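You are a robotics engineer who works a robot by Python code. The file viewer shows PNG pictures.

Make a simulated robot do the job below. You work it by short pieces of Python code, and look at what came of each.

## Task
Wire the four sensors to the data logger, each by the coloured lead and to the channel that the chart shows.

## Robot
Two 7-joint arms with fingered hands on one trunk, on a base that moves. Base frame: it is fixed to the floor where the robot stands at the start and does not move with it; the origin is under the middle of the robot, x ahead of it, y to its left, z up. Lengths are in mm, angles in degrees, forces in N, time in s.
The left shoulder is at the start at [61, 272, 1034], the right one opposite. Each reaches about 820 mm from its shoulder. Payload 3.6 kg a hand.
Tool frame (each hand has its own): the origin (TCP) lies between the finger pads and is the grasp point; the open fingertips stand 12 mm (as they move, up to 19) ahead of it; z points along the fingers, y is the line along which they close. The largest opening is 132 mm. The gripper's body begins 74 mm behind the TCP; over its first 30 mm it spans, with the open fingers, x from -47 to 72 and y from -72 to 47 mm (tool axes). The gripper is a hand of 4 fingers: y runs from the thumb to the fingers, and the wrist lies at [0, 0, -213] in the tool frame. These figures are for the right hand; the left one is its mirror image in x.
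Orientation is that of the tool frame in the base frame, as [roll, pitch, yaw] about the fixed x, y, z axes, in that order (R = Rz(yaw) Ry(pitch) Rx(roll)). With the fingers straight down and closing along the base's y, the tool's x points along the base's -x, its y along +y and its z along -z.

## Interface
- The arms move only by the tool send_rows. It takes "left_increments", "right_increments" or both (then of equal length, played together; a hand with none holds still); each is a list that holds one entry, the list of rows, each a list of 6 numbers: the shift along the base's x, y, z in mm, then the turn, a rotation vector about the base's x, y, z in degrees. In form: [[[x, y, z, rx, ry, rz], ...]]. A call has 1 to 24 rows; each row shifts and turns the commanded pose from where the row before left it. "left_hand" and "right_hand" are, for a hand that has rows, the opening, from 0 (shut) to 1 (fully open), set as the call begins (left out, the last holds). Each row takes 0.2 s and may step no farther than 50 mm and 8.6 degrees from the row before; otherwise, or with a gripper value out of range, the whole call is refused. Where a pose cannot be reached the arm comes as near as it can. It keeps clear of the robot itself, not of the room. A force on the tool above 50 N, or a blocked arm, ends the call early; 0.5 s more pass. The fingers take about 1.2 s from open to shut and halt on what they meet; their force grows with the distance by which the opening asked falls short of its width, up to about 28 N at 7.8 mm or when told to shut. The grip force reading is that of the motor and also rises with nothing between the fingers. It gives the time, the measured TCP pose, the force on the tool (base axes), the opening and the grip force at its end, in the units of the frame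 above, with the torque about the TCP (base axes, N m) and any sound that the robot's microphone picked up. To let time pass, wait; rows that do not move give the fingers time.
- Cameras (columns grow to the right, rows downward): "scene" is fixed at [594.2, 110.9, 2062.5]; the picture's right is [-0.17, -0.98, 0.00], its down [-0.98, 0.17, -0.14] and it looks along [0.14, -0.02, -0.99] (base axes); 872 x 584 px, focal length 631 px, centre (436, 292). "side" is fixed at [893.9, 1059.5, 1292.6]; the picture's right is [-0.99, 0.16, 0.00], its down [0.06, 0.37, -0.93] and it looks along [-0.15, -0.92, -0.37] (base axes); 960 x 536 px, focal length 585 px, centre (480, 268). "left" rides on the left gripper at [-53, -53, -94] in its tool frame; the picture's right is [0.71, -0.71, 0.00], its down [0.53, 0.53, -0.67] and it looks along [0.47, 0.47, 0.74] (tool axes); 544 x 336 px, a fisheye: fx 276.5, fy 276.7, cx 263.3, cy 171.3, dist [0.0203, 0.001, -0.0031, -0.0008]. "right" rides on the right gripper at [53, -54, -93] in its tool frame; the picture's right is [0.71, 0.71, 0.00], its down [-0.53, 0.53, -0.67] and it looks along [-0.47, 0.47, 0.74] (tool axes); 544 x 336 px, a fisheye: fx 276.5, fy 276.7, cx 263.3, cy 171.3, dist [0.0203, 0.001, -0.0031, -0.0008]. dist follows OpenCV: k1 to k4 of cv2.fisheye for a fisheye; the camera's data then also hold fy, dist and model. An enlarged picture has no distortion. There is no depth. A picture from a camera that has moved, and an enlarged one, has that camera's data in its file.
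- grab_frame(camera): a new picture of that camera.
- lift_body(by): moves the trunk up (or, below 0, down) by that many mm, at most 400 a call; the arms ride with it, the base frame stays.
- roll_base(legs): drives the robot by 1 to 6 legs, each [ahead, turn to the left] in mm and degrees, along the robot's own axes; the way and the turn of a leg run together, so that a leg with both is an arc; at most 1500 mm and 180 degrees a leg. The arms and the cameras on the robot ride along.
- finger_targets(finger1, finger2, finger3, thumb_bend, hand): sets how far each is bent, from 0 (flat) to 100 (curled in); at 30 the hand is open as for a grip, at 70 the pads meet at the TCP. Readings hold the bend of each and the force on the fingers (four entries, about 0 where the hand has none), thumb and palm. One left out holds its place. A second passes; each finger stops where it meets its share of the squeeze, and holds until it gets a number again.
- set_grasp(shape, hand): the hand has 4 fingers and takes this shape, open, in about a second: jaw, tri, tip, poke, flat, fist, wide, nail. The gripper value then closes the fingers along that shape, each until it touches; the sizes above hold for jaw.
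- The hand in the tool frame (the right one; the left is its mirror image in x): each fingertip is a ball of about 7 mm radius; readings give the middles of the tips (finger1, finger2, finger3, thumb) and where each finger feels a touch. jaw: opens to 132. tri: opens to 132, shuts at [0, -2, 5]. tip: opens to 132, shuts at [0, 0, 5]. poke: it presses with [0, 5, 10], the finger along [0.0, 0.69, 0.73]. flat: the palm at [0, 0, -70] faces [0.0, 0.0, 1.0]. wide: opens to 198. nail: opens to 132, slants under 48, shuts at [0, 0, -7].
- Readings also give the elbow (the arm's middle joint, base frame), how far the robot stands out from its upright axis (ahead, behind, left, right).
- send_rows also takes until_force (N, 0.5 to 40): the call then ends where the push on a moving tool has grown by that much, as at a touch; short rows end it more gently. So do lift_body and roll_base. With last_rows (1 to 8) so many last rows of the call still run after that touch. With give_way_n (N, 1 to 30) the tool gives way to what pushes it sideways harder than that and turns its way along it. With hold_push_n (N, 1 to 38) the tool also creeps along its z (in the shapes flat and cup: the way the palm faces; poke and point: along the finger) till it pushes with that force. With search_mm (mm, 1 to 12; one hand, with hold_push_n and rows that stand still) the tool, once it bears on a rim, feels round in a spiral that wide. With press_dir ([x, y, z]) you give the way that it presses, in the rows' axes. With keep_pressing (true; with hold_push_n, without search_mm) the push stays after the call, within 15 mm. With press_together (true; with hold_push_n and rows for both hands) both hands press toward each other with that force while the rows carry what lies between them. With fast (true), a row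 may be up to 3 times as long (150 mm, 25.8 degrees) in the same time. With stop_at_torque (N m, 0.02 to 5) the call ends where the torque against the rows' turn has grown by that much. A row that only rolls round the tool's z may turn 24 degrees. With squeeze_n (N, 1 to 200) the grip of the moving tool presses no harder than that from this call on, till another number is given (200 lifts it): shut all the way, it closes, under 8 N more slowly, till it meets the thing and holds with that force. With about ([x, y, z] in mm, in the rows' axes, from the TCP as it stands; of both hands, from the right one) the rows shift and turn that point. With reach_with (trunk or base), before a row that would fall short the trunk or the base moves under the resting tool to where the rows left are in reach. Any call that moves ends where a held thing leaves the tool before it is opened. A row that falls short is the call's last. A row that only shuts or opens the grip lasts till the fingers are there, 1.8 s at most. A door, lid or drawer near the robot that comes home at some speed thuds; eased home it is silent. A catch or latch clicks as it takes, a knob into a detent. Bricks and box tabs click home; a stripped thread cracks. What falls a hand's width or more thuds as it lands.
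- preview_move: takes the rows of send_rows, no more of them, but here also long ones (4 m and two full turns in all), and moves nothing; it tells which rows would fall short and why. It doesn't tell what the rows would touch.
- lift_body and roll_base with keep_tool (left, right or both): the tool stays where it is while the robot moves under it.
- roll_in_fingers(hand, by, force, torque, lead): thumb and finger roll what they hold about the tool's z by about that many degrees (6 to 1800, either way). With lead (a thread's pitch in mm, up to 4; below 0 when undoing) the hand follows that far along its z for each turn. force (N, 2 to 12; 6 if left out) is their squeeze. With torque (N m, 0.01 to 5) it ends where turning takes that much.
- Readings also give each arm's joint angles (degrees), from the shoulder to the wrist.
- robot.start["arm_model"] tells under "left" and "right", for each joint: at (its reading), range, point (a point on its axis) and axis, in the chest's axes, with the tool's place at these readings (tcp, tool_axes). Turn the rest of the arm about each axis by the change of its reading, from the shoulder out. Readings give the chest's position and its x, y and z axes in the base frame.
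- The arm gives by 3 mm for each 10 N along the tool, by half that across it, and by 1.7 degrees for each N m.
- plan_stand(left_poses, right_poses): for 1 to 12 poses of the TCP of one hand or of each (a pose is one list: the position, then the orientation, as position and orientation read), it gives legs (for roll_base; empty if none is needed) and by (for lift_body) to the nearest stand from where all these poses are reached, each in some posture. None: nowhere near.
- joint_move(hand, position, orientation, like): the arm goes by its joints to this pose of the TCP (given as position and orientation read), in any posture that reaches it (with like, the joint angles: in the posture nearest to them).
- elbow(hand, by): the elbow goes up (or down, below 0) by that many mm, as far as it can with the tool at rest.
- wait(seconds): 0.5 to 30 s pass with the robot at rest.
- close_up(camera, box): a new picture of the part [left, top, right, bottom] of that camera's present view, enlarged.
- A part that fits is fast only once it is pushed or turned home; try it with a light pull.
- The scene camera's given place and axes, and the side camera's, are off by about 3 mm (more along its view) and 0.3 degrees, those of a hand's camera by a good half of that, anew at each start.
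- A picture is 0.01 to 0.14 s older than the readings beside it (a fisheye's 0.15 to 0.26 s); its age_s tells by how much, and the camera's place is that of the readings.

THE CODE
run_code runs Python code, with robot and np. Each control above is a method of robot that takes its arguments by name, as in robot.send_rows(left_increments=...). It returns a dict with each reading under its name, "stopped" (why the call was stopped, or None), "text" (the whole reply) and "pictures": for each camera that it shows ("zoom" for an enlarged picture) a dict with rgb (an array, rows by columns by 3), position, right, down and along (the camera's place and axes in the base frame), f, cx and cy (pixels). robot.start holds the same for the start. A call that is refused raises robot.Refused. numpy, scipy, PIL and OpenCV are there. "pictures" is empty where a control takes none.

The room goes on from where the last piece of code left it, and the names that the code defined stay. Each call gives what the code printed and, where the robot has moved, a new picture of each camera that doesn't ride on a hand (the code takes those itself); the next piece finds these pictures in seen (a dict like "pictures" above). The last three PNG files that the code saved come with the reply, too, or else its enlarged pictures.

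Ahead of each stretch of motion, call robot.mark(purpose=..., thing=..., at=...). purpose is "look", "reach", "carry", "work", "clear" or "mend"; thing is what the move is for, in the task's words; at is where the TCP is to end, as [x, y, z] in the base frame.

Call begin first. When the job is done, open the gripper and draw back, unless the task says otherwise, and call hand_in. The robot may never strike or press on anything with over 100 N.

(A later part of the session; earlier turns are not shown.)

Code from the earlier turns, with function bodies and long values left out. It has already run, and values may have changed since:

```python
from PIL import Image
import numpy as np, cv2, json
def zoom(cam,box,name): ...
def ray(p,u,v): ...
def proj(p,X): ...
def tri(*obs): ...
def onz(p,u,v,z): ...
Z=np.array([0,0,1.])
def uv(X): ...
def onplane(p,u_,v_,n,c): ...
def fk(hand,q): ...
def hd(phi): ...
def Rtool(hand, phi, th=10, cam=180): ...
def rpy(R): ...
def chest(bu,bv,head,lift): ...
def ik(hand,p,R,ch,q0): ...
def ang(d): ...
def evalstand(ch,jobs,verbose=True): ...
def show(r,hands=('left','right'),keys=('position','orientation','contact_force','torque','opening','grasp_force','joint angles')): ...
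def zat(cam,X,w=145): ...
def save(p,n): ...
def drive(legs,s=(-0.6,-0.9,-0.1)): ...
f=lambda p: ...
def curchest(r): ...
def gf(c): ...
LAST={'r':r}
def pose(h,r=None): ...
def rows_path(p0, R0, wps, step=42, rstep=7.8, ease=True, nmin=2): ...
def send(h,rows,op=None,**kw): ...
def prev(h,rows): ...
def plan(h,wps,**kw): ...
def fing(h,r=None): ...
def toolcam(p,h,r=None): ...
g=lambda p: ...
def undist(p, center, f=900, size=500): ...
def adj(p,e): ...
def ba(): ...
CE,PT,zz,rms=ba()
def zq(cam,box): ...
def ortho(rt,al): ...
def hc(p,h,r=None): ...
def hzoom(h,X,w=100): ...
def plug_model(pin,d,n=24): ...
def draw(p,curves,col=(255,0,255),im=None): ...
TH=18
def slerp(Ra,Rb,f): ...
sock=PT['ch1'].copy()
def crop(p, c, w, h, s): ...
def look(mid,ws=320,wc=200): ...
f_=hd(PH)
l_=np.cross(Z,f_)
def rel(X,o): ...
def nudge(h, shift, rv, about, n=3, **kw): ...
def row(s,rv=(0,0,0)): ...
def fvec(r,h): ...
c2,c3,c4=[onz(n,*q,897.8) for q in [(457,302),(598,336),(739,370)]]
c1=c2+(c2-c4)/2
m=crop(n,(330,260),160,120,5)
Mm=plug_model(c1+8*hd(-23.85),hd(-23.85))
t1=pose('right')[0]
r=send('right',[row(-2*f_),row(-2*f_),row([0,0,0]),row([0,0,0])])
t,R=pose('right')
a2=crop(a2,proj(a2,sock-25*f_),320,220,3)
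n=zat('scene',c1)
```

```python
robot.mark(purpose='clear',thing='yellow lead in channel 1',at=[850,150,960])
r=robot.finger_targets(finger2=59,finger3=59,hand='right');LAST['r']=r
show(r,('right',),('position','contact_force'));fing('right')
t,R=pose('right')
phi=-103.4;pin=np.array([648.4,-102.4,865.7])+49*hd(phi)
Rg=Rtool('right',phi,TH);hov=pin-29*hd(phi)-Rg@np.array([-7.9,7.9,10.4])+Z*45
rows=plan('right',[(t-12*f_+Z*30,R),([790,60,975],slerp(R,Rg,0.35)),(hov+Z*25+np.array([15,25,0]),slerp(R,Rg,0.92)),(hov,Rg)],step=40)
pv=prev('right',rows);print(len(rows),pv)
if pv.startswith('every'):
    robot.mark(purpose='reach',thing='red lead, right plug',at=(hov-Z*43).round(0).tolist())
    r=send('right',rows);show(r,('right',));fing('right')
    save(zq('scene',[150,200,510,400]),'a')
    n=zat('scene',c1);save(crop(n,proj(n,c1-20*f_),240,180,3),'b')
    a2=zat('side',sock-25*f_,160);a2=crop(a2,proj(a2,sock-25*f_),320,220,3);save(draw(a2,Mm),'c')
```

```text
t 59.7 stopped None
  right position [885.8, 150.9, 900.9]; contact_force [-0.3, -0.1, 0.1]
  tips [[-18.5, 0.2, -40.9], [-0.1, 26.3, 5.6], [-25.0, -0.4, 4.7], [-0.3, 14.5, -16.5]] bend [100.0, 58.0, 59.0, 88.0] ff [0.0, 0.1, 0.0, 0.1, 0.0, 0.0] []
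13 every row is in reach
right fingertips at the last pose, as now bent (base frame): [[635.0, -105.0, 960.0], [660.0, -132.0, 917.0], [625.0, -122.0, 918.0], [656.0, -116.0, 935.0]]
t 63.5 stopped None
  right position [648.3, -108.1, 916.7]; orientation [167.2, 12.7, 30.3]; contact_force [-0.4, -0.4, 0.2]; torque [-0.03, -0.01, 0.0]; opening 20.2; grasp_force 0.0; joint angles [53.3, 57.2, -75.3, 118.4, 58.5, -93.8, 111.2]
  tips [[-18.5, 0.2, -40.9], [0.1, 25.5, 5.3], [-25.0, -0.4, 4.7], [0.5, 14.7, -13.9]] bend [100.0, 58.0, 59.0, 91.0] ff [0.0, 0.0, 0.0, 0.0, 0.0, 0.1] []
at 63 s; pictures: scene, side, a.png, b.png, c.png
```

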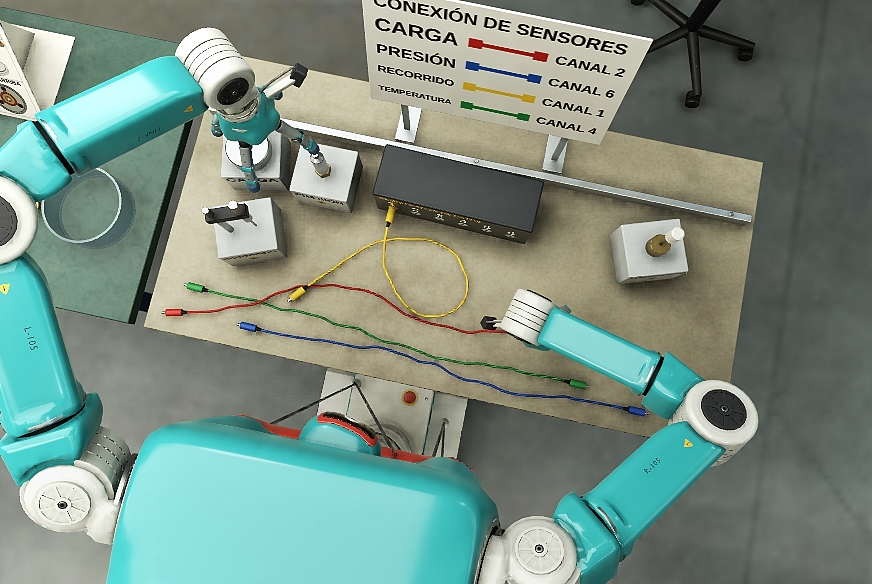

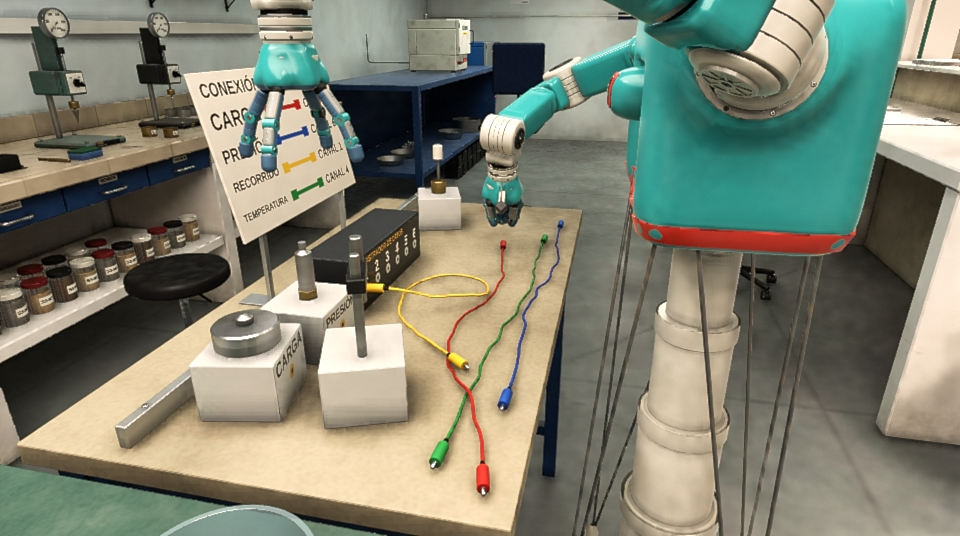

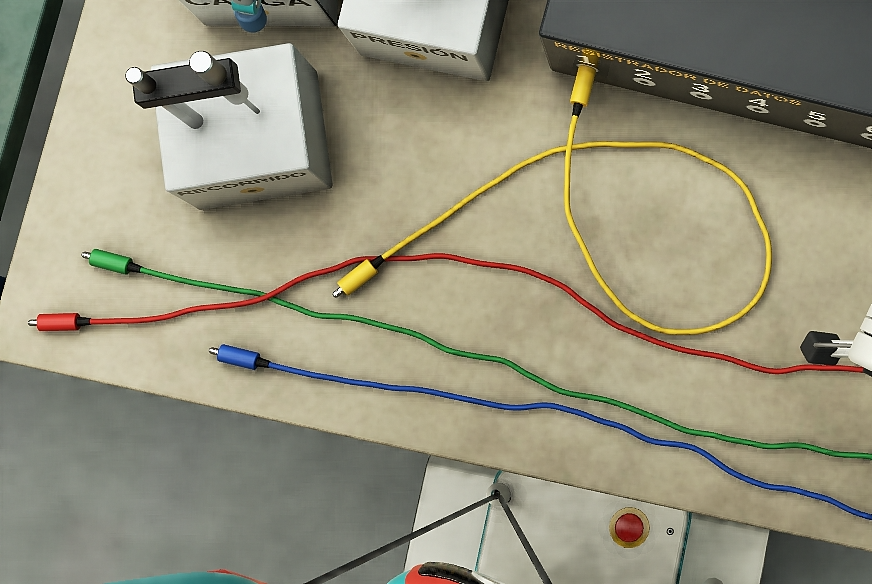

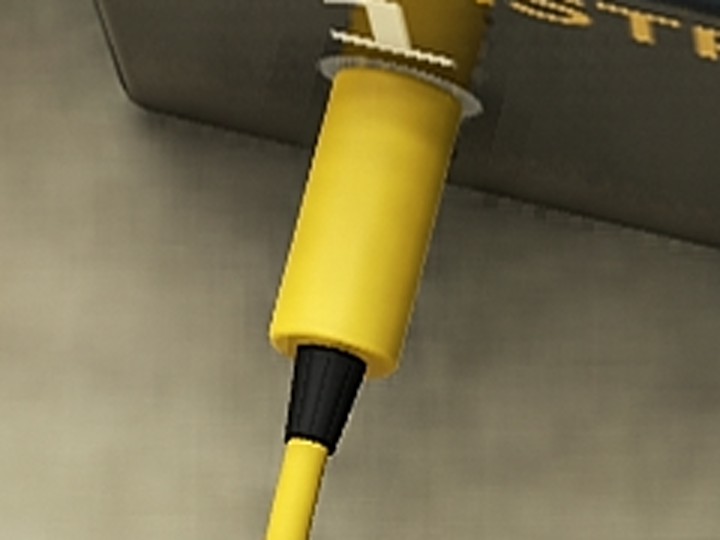

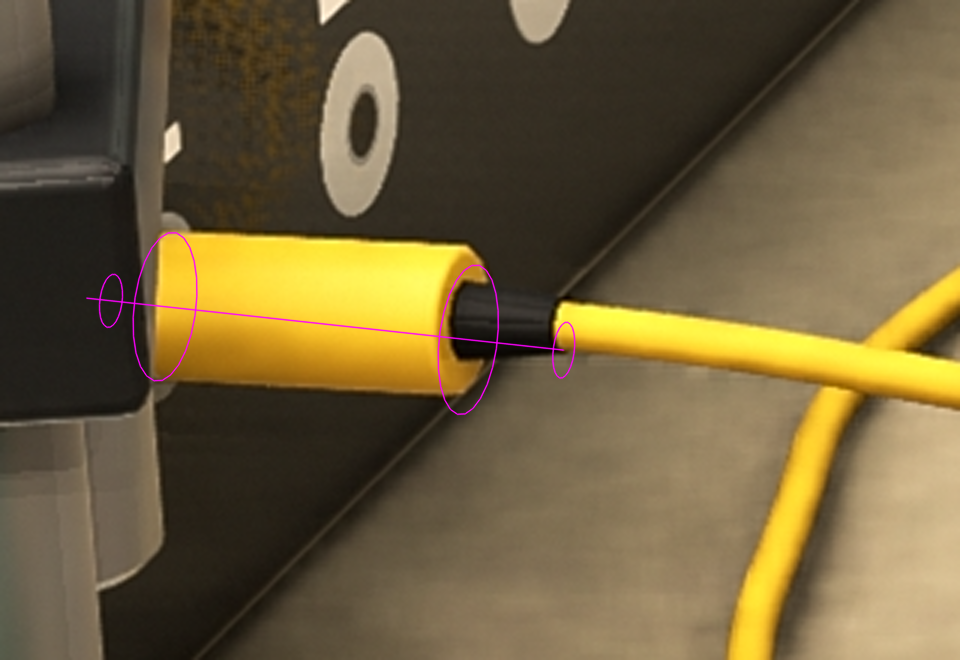

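```python
TIPL=np.array([-13.3,-13.3,5.])   # middle of the open thumb and finger1
Rp=Rtool('left',-3,-18,0)
tg=np.array([993,398,962])-Rp@TIPL
robot.mark(purpose='reach',thing='RECORRIDO sensor, to clear the CARGA socket',at=(tg-Z*38).round(0).tolist())
r=robot.finger_targets(finger1=58,finger2=100,finger3=86,thumb_bend=58,hand='left');LAST['r']=r
fing('left')
t,R=pose('left')
rows=plan('left',[(tg+np.array([18,-25,95]),slerp(R,Rp,0.8)),(tg,Rp)],step=30)
print(len(rows),tg,prev('left',rows))
```

```text
tips [[-27.9, -0.4, 4.7], [-0.2, 4.9, -2.1], [5.6, -0.4, -0.6], [-0.4, -28.3, 4.5]] bend [57.0, 74.0, 73.0, 57.0] ff [0.1, 0.0, 0.0, 0.0, 0.0, 0.0] []
11 [976.68 398.86 972.57] every row is in reach
left fingertips at the last pose, as now bent (base frame): [[995.0, 418.0, 962.0], [975.0, 403.0, 976.0], [973.0, 395.0, 975.0], [993.0, 378.0, 962.0]]
at 66 s; pictures: scene, side
```

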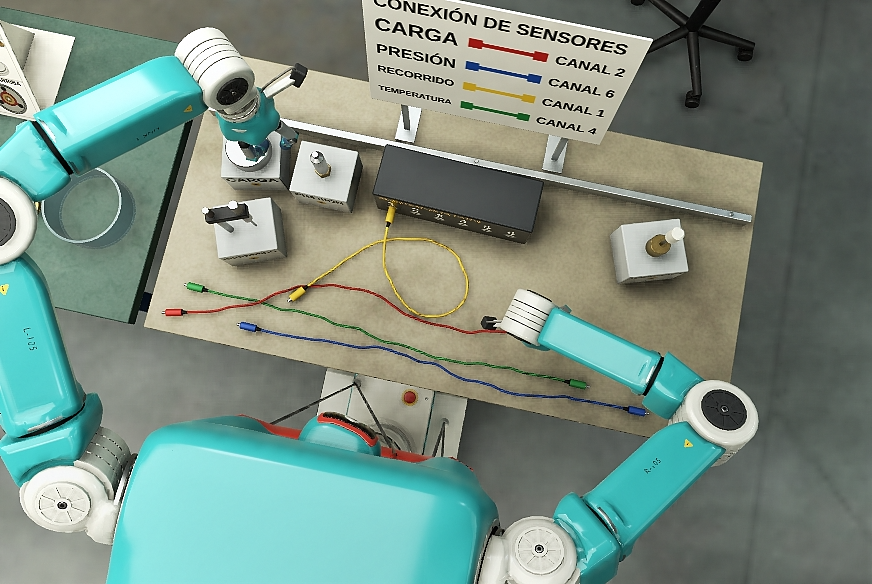

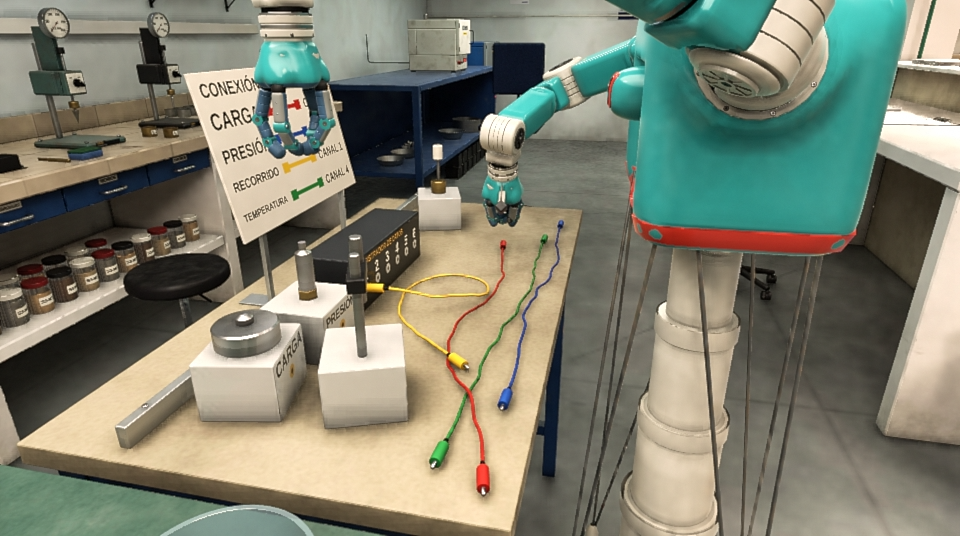

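```python
r=robot.finger_targets(finger2=100,finger3=63,hand='left');LAST['r']=r;fing('left')
if r['left_bend'][1]<90:
    r=robot.finger_targets(finger2=100,hand='left');LAST['r']=r;fing('left')
if r['left_bend'][1]>=90:
    r=robot.finger_targets(finger3=90,hand='left');LAST['r']=r;fing('left')
    r=send('left',rows);show(r,('left',));fing('left')
    t,R=pose('left');print(t+R@TIPL)
    save(zat('side',[985,398,975],240),'a')
    fl1=hc(gf('left'),'left');Image.fromarray(fl1['rgb']).resize((1088,672),Image.BICUBIC).save('b.png')
```

```text
tips [[-27.9, -0.4, 4.7], [-0.6, -17.8, -33.1], [17.8, -0.6, 4.7], [-0.4, -28.3, 4.5]] bend [57.0, 96.0, 63.0, 57.0] ff [0.0, 0.0, 0.0, 0.0, 0.0, 0.1] []
  tips [[-27.9, -0.4, 4.7], [-0.3, -18.2, -40.3], [-12.5, 0.1, -18.6], [-0.4, -28.3, 4.5]] bend [57.0, 100.0, 87.0, 57.0] ff [0.1, 0.0, 0.0, 0.0, 0.0, 0.0] []
t 70.8 stopped None
  left position [976.8, 399.9, 973.8]; orientation [167.0, -12.9, -136.5]; contact_force [-0.3, 0.4, -0.3]; torque [0.03, 0.01, -0.02]; opening 25.2; grasp_force 0.1; joint angles [93.9, 46.3, -123.2, 70.8, -43.6, 66.1, -6.8]
  tips [[-27.9, -0.4, 4.7], [-0.3, -18.2, -40.3], [-12.5, 0.1, -18.6], [-0.4, -28.3, 4.5]] bend [57.0, 100.0, 88.0, 57.0] ff [0.0, 0.1, 0.0, 0.1, 0.1, 0.1] []
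[993.08 399.03 963.17]
at 71 s; pictures: scene, side, a.png, b.png
```

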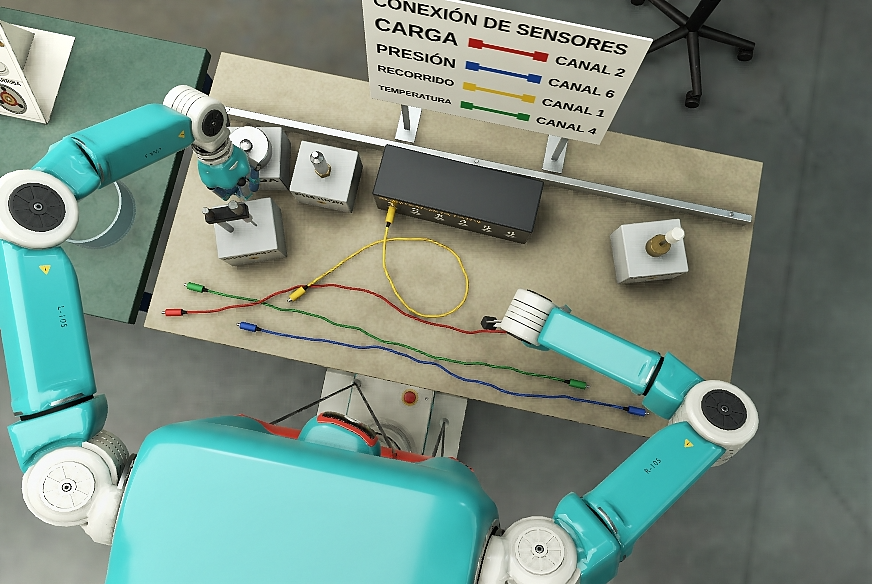

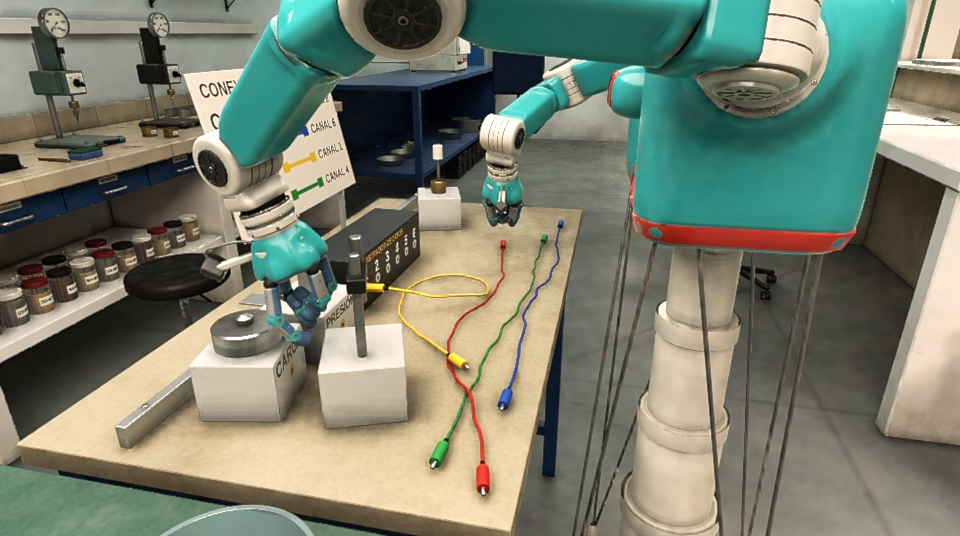

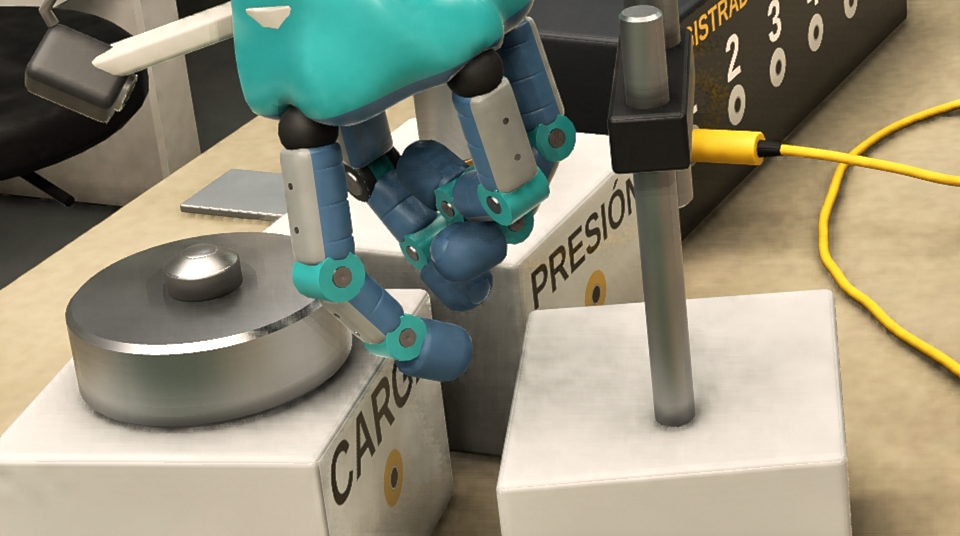

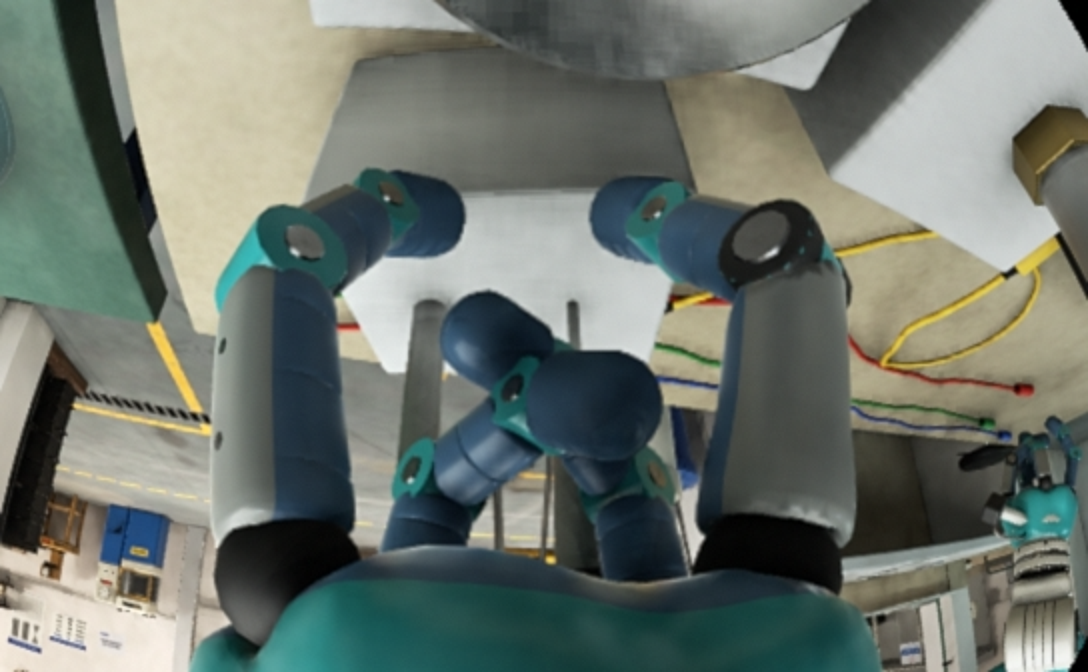

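```python
print('rec back edge',onz(fl1,240,96.5,936),onz(fl1,290,96,936),'carga corners',onz(fl1,156,12.5,936),onz(fl1,404,45,936),'pres',onz(fl1,414.5,87,936))
print(PT['cFL'],PT['cFR'],PT['pFL'])
```

```text
rec back edge [976.8 411.3 936. ] [975.9 385.7 936. ] carga corners [1029.4  439.8  936. ] [1010.1  334.1  936. ] pres [984.2 319.  936. ]
[1031.44  438.84  935.03] [1011.66  332.43  935.52] [984.7  317.71 935.76]
at 71 s; pictures: none, as the robot has not moved
```

```python
t,R=pose('left');tg=np.array([987.5,398,924])-R@TIPL
r=send('left',plan('left',[(tg+Z*14,R),(tg,R)],step=10),until_force=4)
show(r,('left',));fing('left');t,R=pose('left');print(t+R@TIPL)
save(zat('side',[985,398,955],240),'a')
```

```text
t 73.0 stopped None
  left position [969.6, 397.7, 932.6]; orientation [167.0, -12.9, -136.6]; contact_force [0.7, 0.0, -0.4]; torque [0.01, 0.0, 0.01]; opening 25.2; grasp_force 0.1; joint angles [89.5, 43.9, -123.0, 68.9, -44.8, 62.7, -7.0]
  tips [[-27.9, -0.4, 4.7], [-0.3, -18.2, -40.3], [-12.5, 0.1, -18.6], [-0.4, -28.3, 4.5]] bend [57.0, 100.0, 88.0, 57.0] ff [0.0, 0.1, 0.1, 0.0, 0.1, 0.1] []
[985.88 396.8  921.97]
at 73 s; pictures: scene, side, a.png
```

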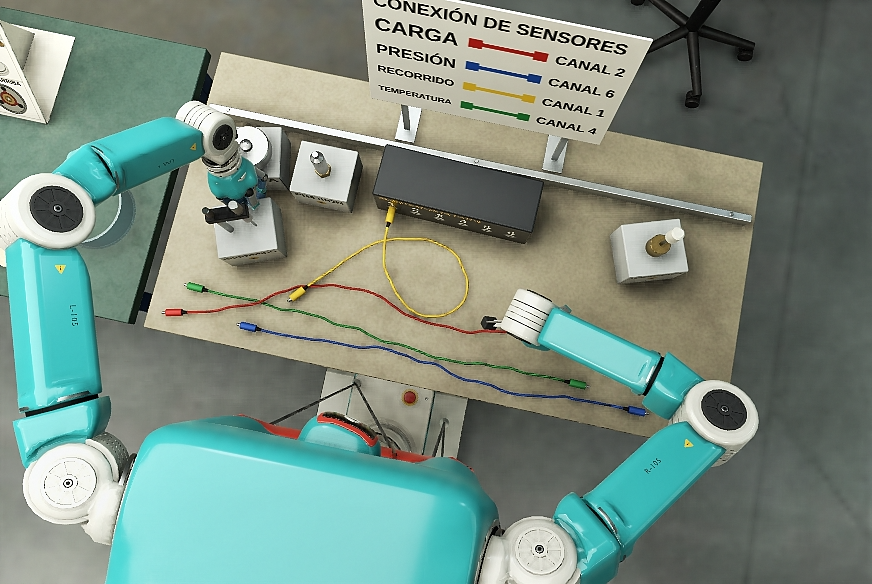

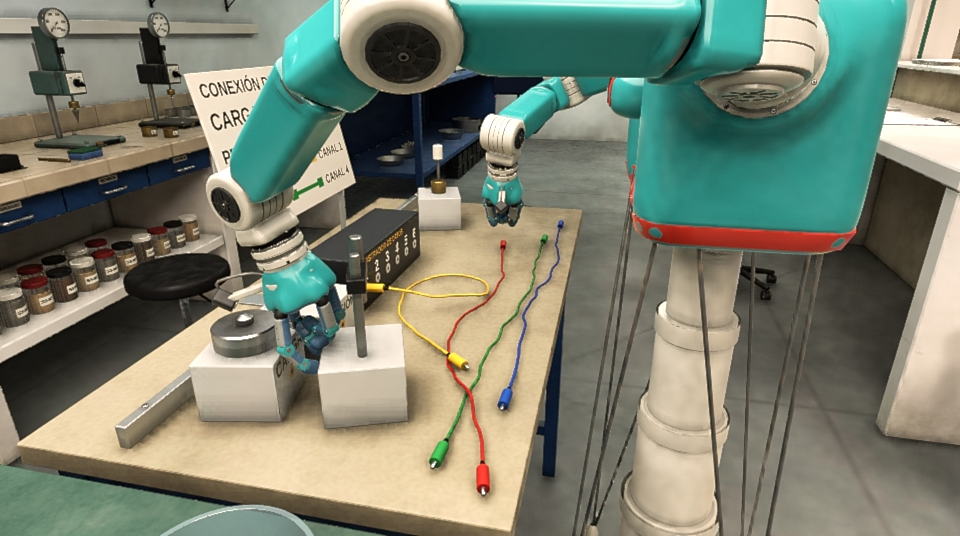

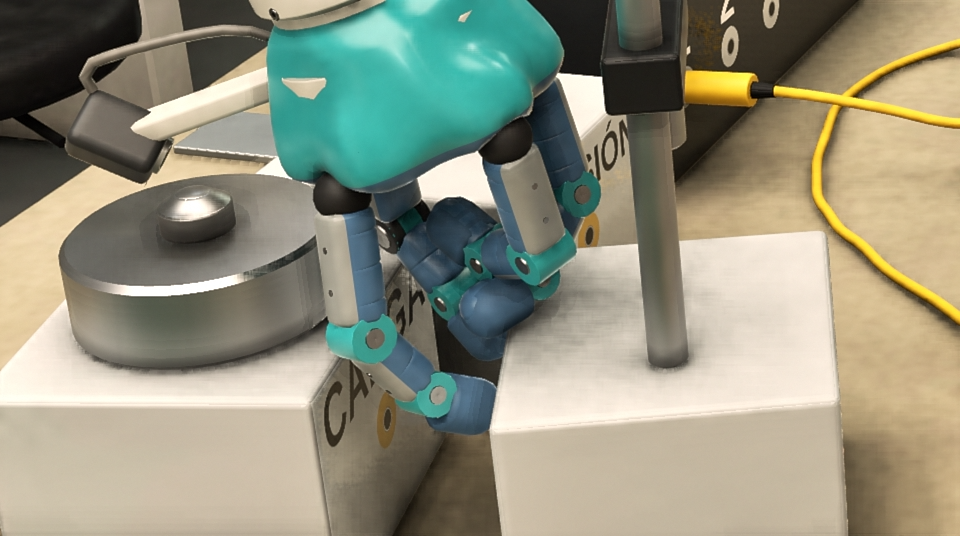

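```python
dv=np.array([-0.935,0.355,0])
robot.mark(purpose='work',thing='RECORRIDO sensor, slide it clear of the CARGA socket',at=(t+74*dv).round(0).tolist())
rows=[row([-4,0,0]),row([-4,0.5,0])]+[row(5*dv)]*13+[row(2*dv)]
r=send('left',rows,until_force=22)
show(r,('left',));fing('left');t,R=pose('left');print(t+R@TIPL)
save(zat('side',[930,420,955],280),'a');n=zq('scene',[150,170,370,340]);save(n,'b')
```

```text
t 75.5 stopped stopped in row 10 (left hand): the force on the tool changed by as much as was asked; the commanded pose now lies on the row's line, as far along as the tool got
  left position [947.6, 407.0, 938.4]; orientation [168.8, -12.0, -136.8]; contact_force [3.2, -1.7, 0.0]; torque [0.02, 0.01, 0.04]; opening 20.7; grasp_force 1.1; joint angles [92.8, 48.7, -125.1, 81.0, -48.6, 56.0, -1.3]
  tips [[-26.4, 0.5, 5.1], [-0.3, -18.2, -40.3], [-12.5, 0.1, -18.6], [0.2, -25.5, 2.9]] bend [58.0, 100.0, 88.0, 57.0] ff [0.9, 0.0, 0.0, 0.1, 2.2, 0.0] [('left_touch', [[-21.6, 4.3, 6.5], None, None, [3.8, -22.3, 5.1]])]
[964.21 406.04 928.31]
at 76 s; pictures: scene, side, a.png, b.png
```

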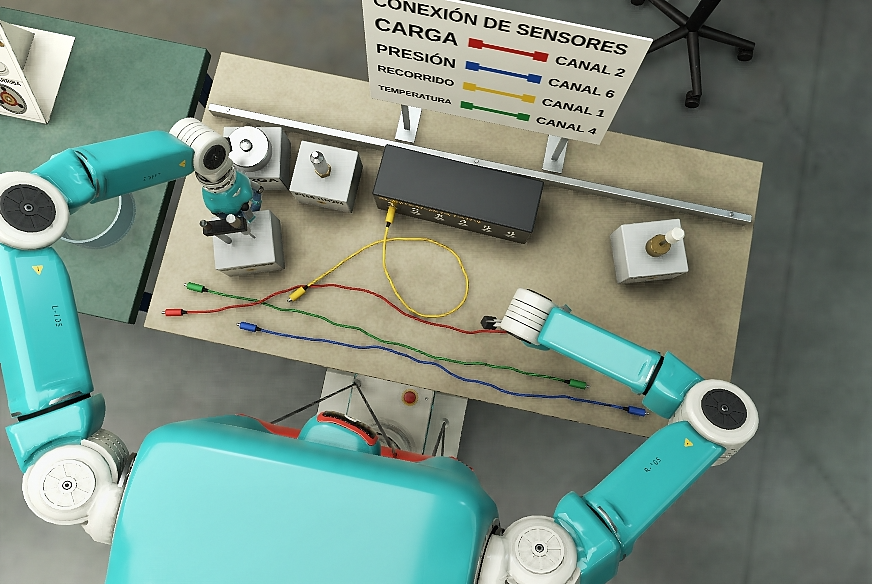

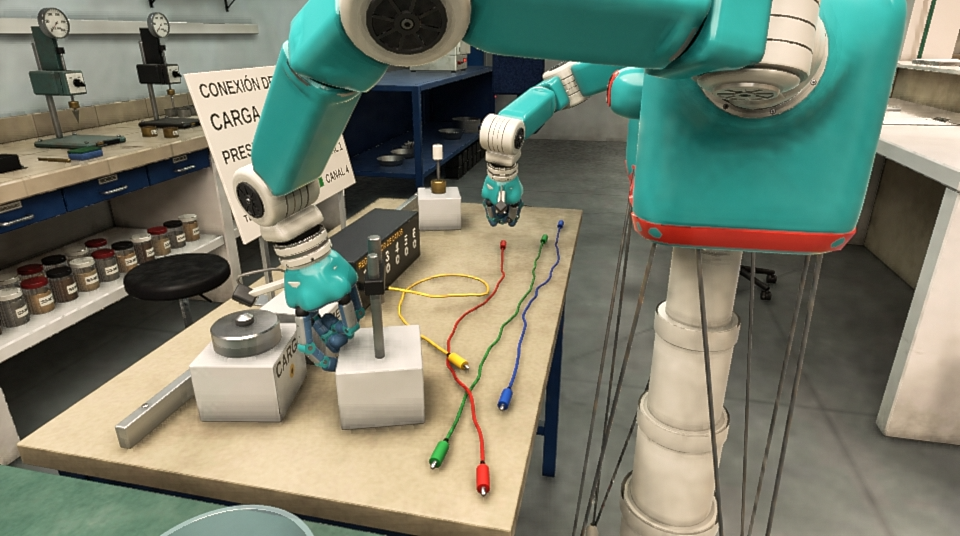

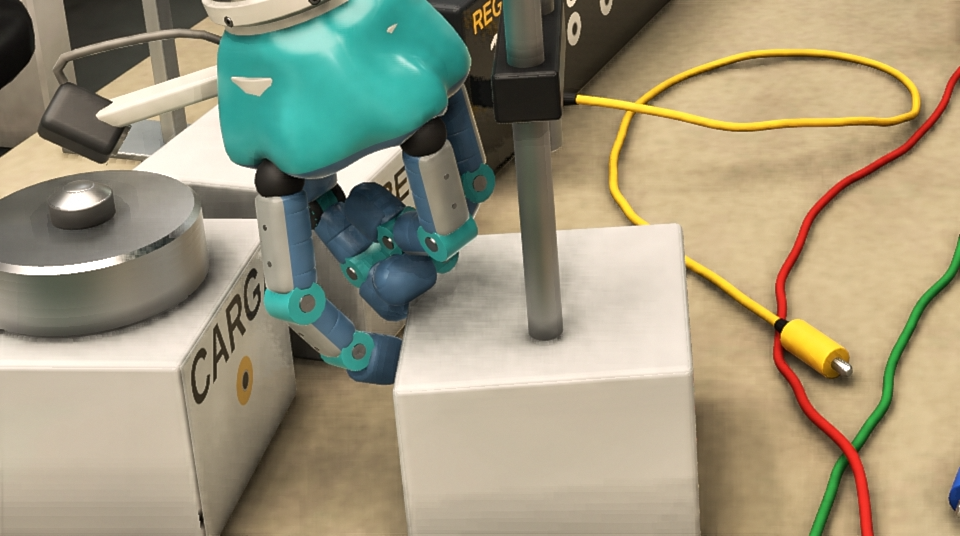

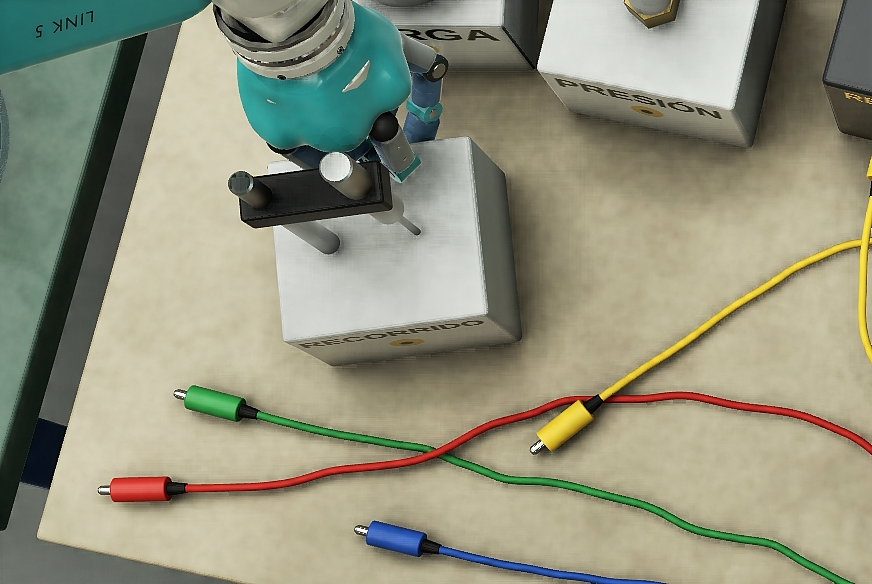

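```python
FL,FR,BR=onz(n,283.5,342,936),onz(n,487,316,936),onz(n,470,138,936)
C0=(PT['rFL']+PT['rBR'])/2;Cn=(FL+BR)/2;print(FL,FR,BR,'moved',Cn-C0,'heading',ang(FL-FR)-90,ang(PT['rFL']-PT['rFR'])-90)
rem=np.array([-62,24,0])-(Cn-C0);rem[2]=0;L=np.linalg.norm(rem);dv=rem/L;print(L,dv)
tot=L+16
rows=[row([2.5,0,-3]),row([0,0,-3],[ -1.5,-1,0])]+[row(dv*tot/12)]*12
r=send('left',rows,until_force=32)
show(r,('left',));fing('left');t,R=pose('left');print(t+R@TIPL)
save(zat('side',[930,420,955],280),'a');n=zq('scene',[150,170,370,340]);save(n,'b')
```

```text
[860.3 470.8 936. ] [855.6 362.8 936. ] [953.3 358.4 936. ] moved [-21.87   6.02   0.22] heading -2.4918551592909637 -0.4745846386205841
43.9721283419923 [-0.91  0.41  0.  ]
t 76.5 stopped stopped in row 3 (left hand): the held thing left the tool; the commanded pose is now the measured one
  left position [950.6, 405.1, 936.2]; orientation [169.2, -12.1, -137.0]; contact_force [4.3, -1.3, -2.6]; torque [0.02, -0.01, 0.07]; opening 21.5; grasp_force 2.4; joint angles [92.2, 48.5, -124.7, 80.2, -48.5, 55.8, -1.9]
  tips [[-29.3, 0.5, 5.1], [-0.3, -18.2, -40.3], [-12.5, 0.1, -18.6], [0.1, -20.9, -1.1]] bend [57.0, 100.0, 88.0, 57.0] ff [0.1, 0.0, 0.1, 0.0, 4.3, 0.0] [('left_touch', [None, None, None, [3.8, -19.4, 6.4]])]
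[967.25 404.04 926.17]
at 76 s; pictures: scene, side, a.png, b.png
```

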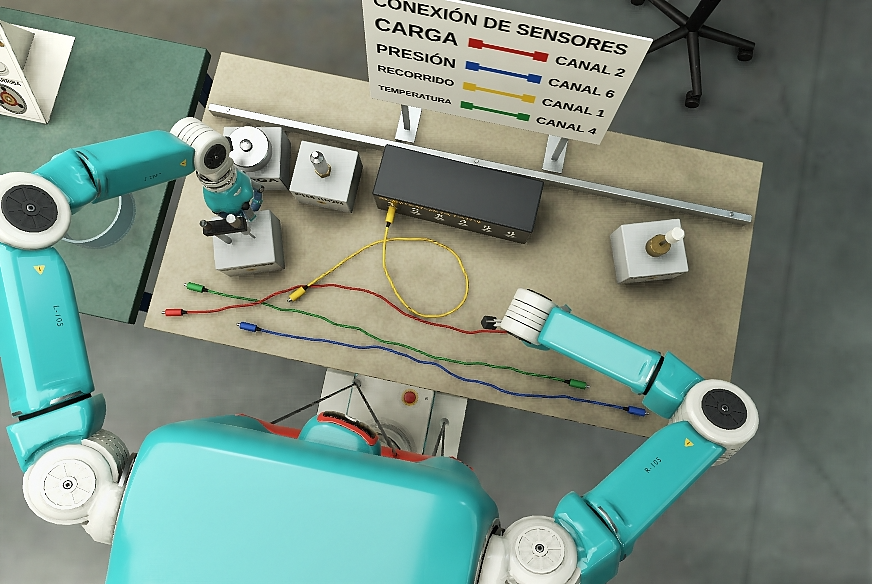

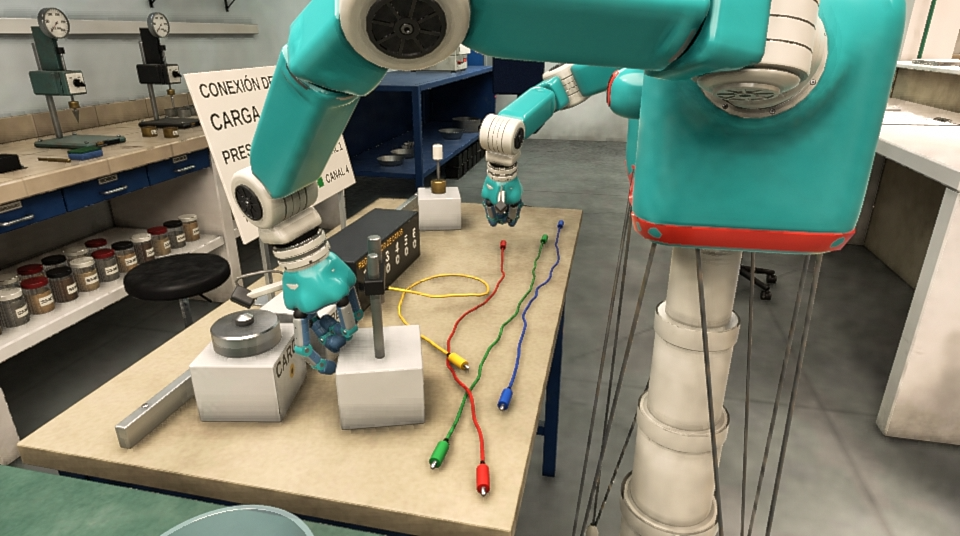

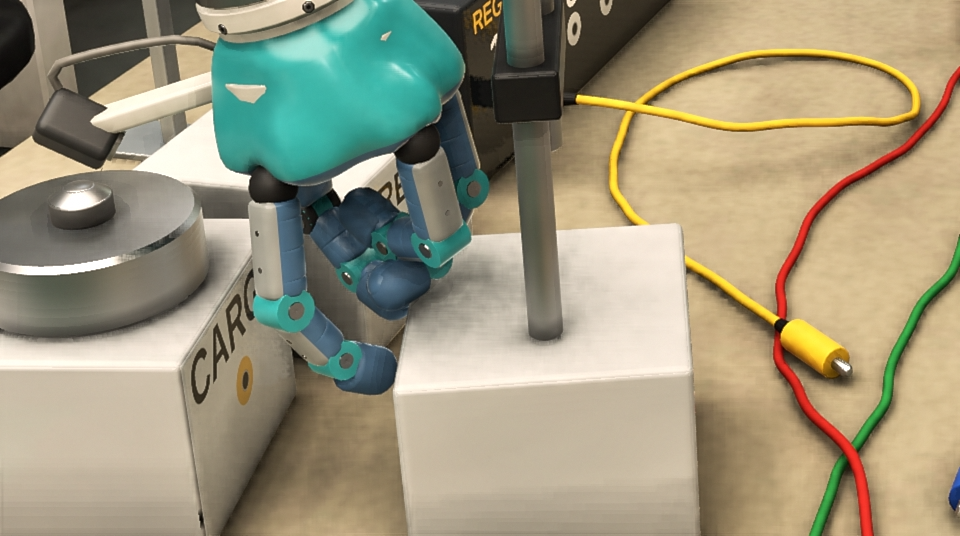

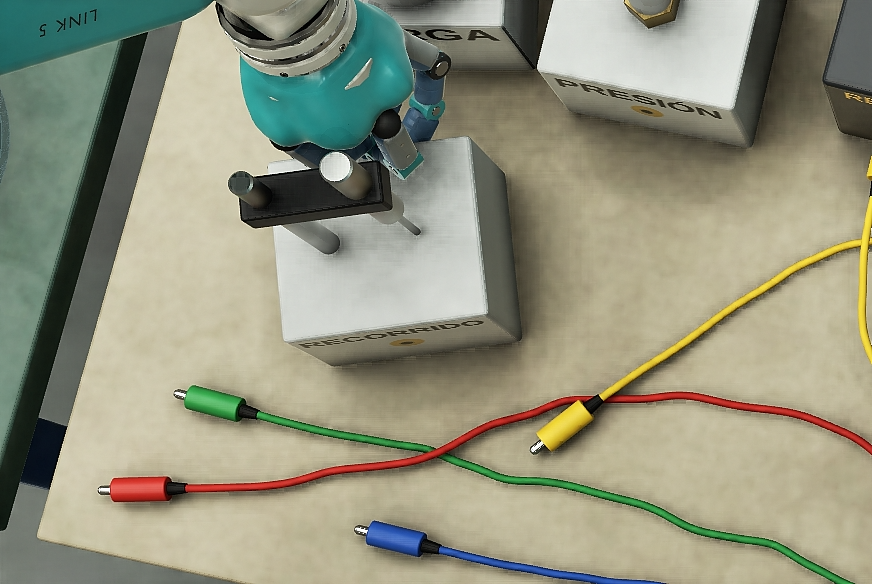

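```python
r=send('left',[row([5,1.5,0]),row([1,1,-3],[0,-1.5,0]),row([0,0,-3],[0,-1,0])])
show(r,('left',),('position','orientation','contact_force'));fing('left');t,R=pose('left');tp=t+R@TIPL;print(tp)
if r['stopped'] is None:
    tot=L+15
    rows=[row([-(tp[0]-964)/2,0,0])]*2+[row(dv*tot/12)]*12
    r=send('left',rows,until_force=34)
    show(r,('left',));fing('left');t,R=pose('left');print(t+R@TIPL)
save(zat('side',[930,420,955],280),'a');n=zq('scene',[150,170,370,340]);save(n,'b')
```

```text
t 77.5 stopped None
  left position [954.1, 408.7, 929.9]; orientation [170.8, -10.3, -137.2]; contact_force [2.1, 0.3, 0.4]
  tips [[-29.3, 0.5, 5.1], [-0.3, -18.2, -40.3], [-12.5, 0.1, -18.6], [-0.1, -14.3, -6.2]] bend [57.0, 100.0, 88.0, 59.0] ff [0.0, 0.0, 0.0, 0.0, 1.4, 0.1] [('left_touch', [None, None, None, [4.4, -9.5, 1.3]])]
[971.15 407.69 920.57]
t 80.8 stopped None
  left position [906.3, 427.5, 934.3]; orientation [172.7, -9.8, -136.8]; contact_force [21.3, -3.5, 4.7]; torque [-0.13, -0.12, 0.2]; opening 23.8; grasp_force 9.2; joint angles [94.2, 56.8, -125.7, 98.8, -62.9, 46.5, 12.5]
  tips [[-28.1, 0.0, 6.0], [-0.3, -18.2, -40.3], [-12.5, 0.1, -18.6], [0.4, -26.3, -0.2]] bend [57.0, 100.0, 88.0, 53.0] ff [3.8, 0.0, 0.0, 0.1, 15.5, 0.0] [('left_touch', [[-25.1, 3.5, 7.4], None, None, [3.9, -24.9, 5.1]])]
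[923.62 426.54 925.48]
at 81 s; pictures: scene, side, a.png, b.png
```

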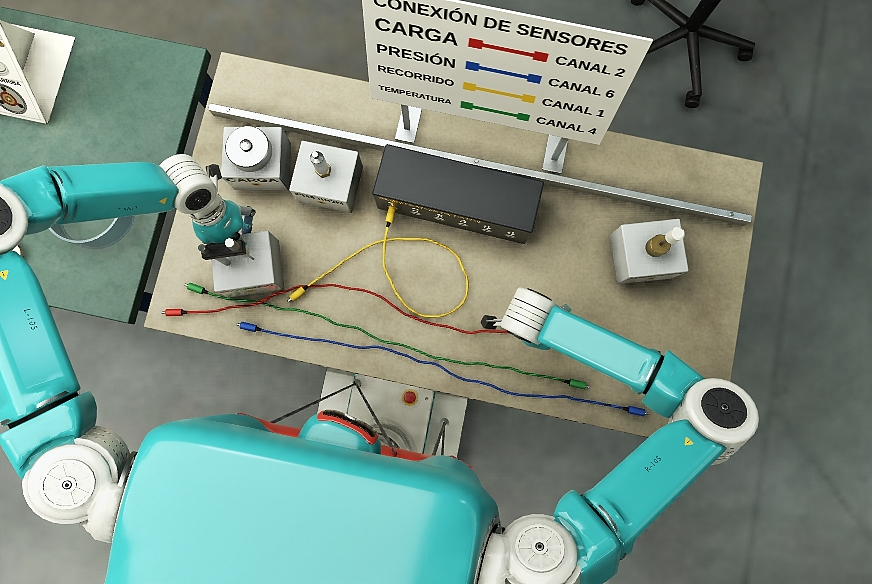

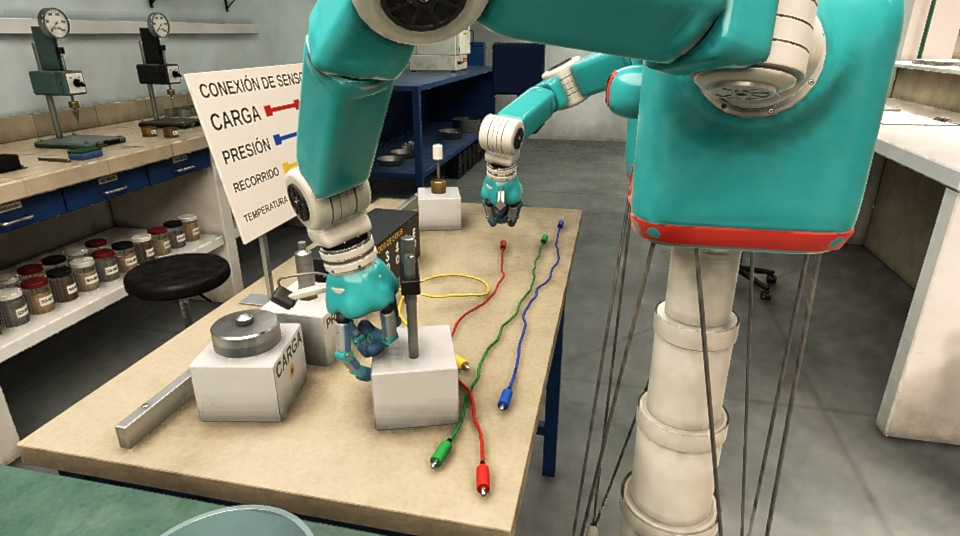

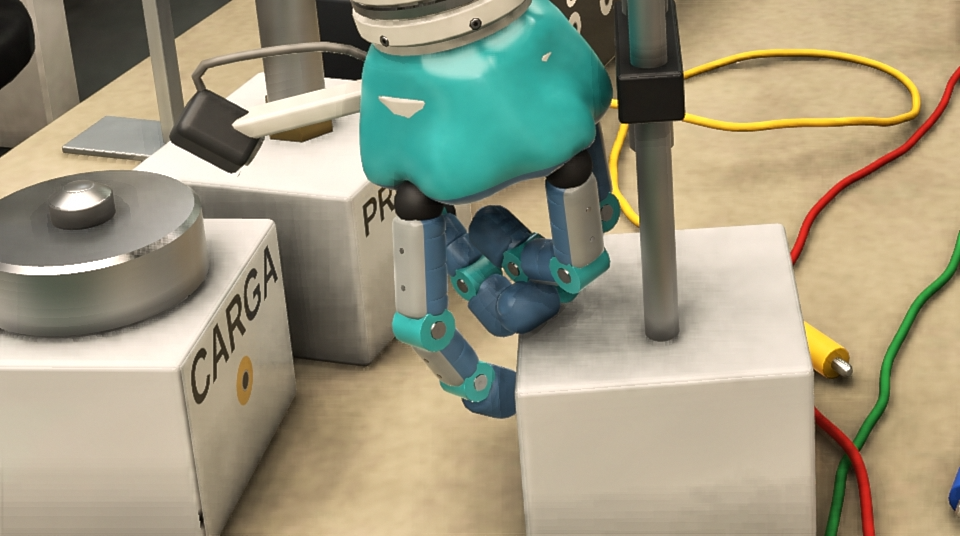

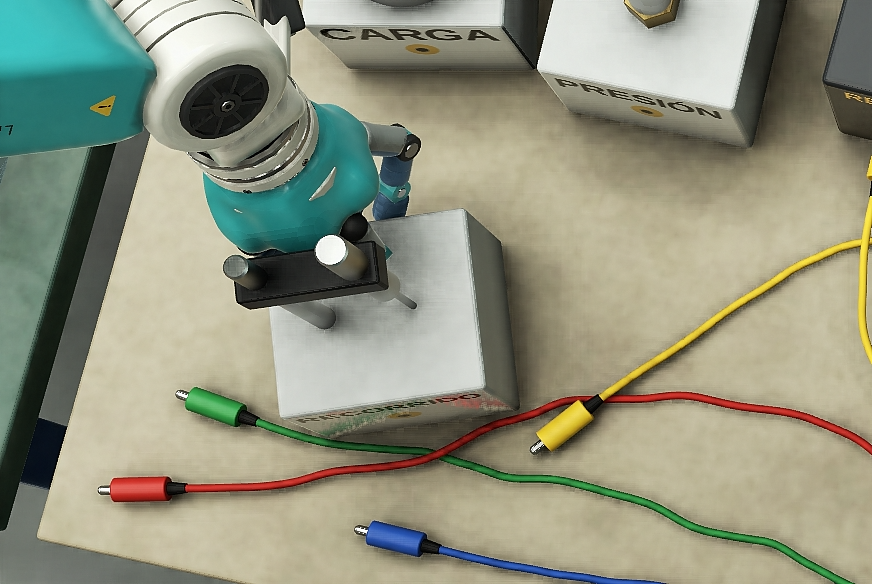

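```python
FL,FR,BR=onz(n,280,418,936),onz(n,484,388,936),onz(n,464,209,936)
Cn=(FL+BR)/2;print(FL,FR,BR,'moved',Cn-C0,'heading',ang(FL-FR)-90)
def plug_from(p,pin_px,end_px,z=865.5):
    A_,B_=onz(p,*pin_px,z),onz(p,*end_px,z);d=(A_-B_);L=np.linalg.norm(d);d/=L
    return (A_+B_)/2+24.5*d,ang(d),L
pin,phi,L=plug_from(n,(98,490),(187,488));print(pin,phi,L)
GP={'right':np.array([-7.9,7.9,10.4]),'left':np.array([-7.9,-7.9,10.4])}
THL=17
Rg=Rtool('left',phi,THL,0);hov=pin-31*hd(phi)-Rg@GP['left']+Z*40
t,R=pose('left');cmd=t+np.array([-14,2.5,-2])
rows=rows_path(cmd,R,[(t+np.array([14,2,0]),R),(t+np.array([26,20,35]),R),([925,520,985],slerp(R,Rg,0.35)),([850,570,960],slerp(R,Rg,0.75)),(hov,Rg)],step=30)
pv=prev('left',rows);print(len(rows),hov,pv)
if pv.startswith('every'):
    robot.mark(purpose='reach',thing='red lead, left plug',at=(hov-Z*39).round(0).tolist())
    r=send('left',rows);show(r,('left',));fing('left')
    zp=hzoom('left',pin-25*hd(phi),130);save(draw(zp,plug_model(pin,hd(phi))),'a')
    fl2=hc(gf('left'),'left');Image.fromarray(fl2['rgb']).resize((1088,672),Image.BICUBIC).save('b.png')
```

```text
[820.3 477.6 936. ] [817.6 369.7 936. ] [915.2 366.9 936. ] moved [-60.92  13.67   0.22] heading -1.4334228745923383
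[811.76 605.07 865.5 ] 81.28025349376267 49.471810154875044
14 [804.98 560.86 912.18] every row is in reach
left fingertips at the last pose, as now bent (base frame): [[789.0, 587.0, 909.0], [819.0, 563.0, 952.0], [797.0, 568.0, 931.0], [826.0, 578.0, 915.0]]
t 82.0 stopped stopped in row 3 (left hand): the held thing left the tool; the commanded pose is now the measured one
  left position [914.3, 432.8, 933.2]; orientation [171.4, -10.0, -137.0]; contact_force [4.5, 1.1, 0.8]; torque [-0.01, -0.01, 0.07]; opening 18.8; grasp_force 2.1; joint angles [92.5, 56.4, -124.1, 95.2, -61.1, 49.5, 9.1]
  tips [[-29.9, 0.2, 5.3], [-0.3, -18.2, -40.3], [-12.5, 0.1, -18.6], [0.5, -15.2, -5.4]] bend [57.0, 100.0, 88.0, 59.0] ff [0.0, 0.0, 0.0, 0.0, 4.5, 0.0] [('left_touch', [None, None, None, [4.7, -10.8, 1.0]])]
at 82 s; pictures: scene, side, a.png, b.png
```

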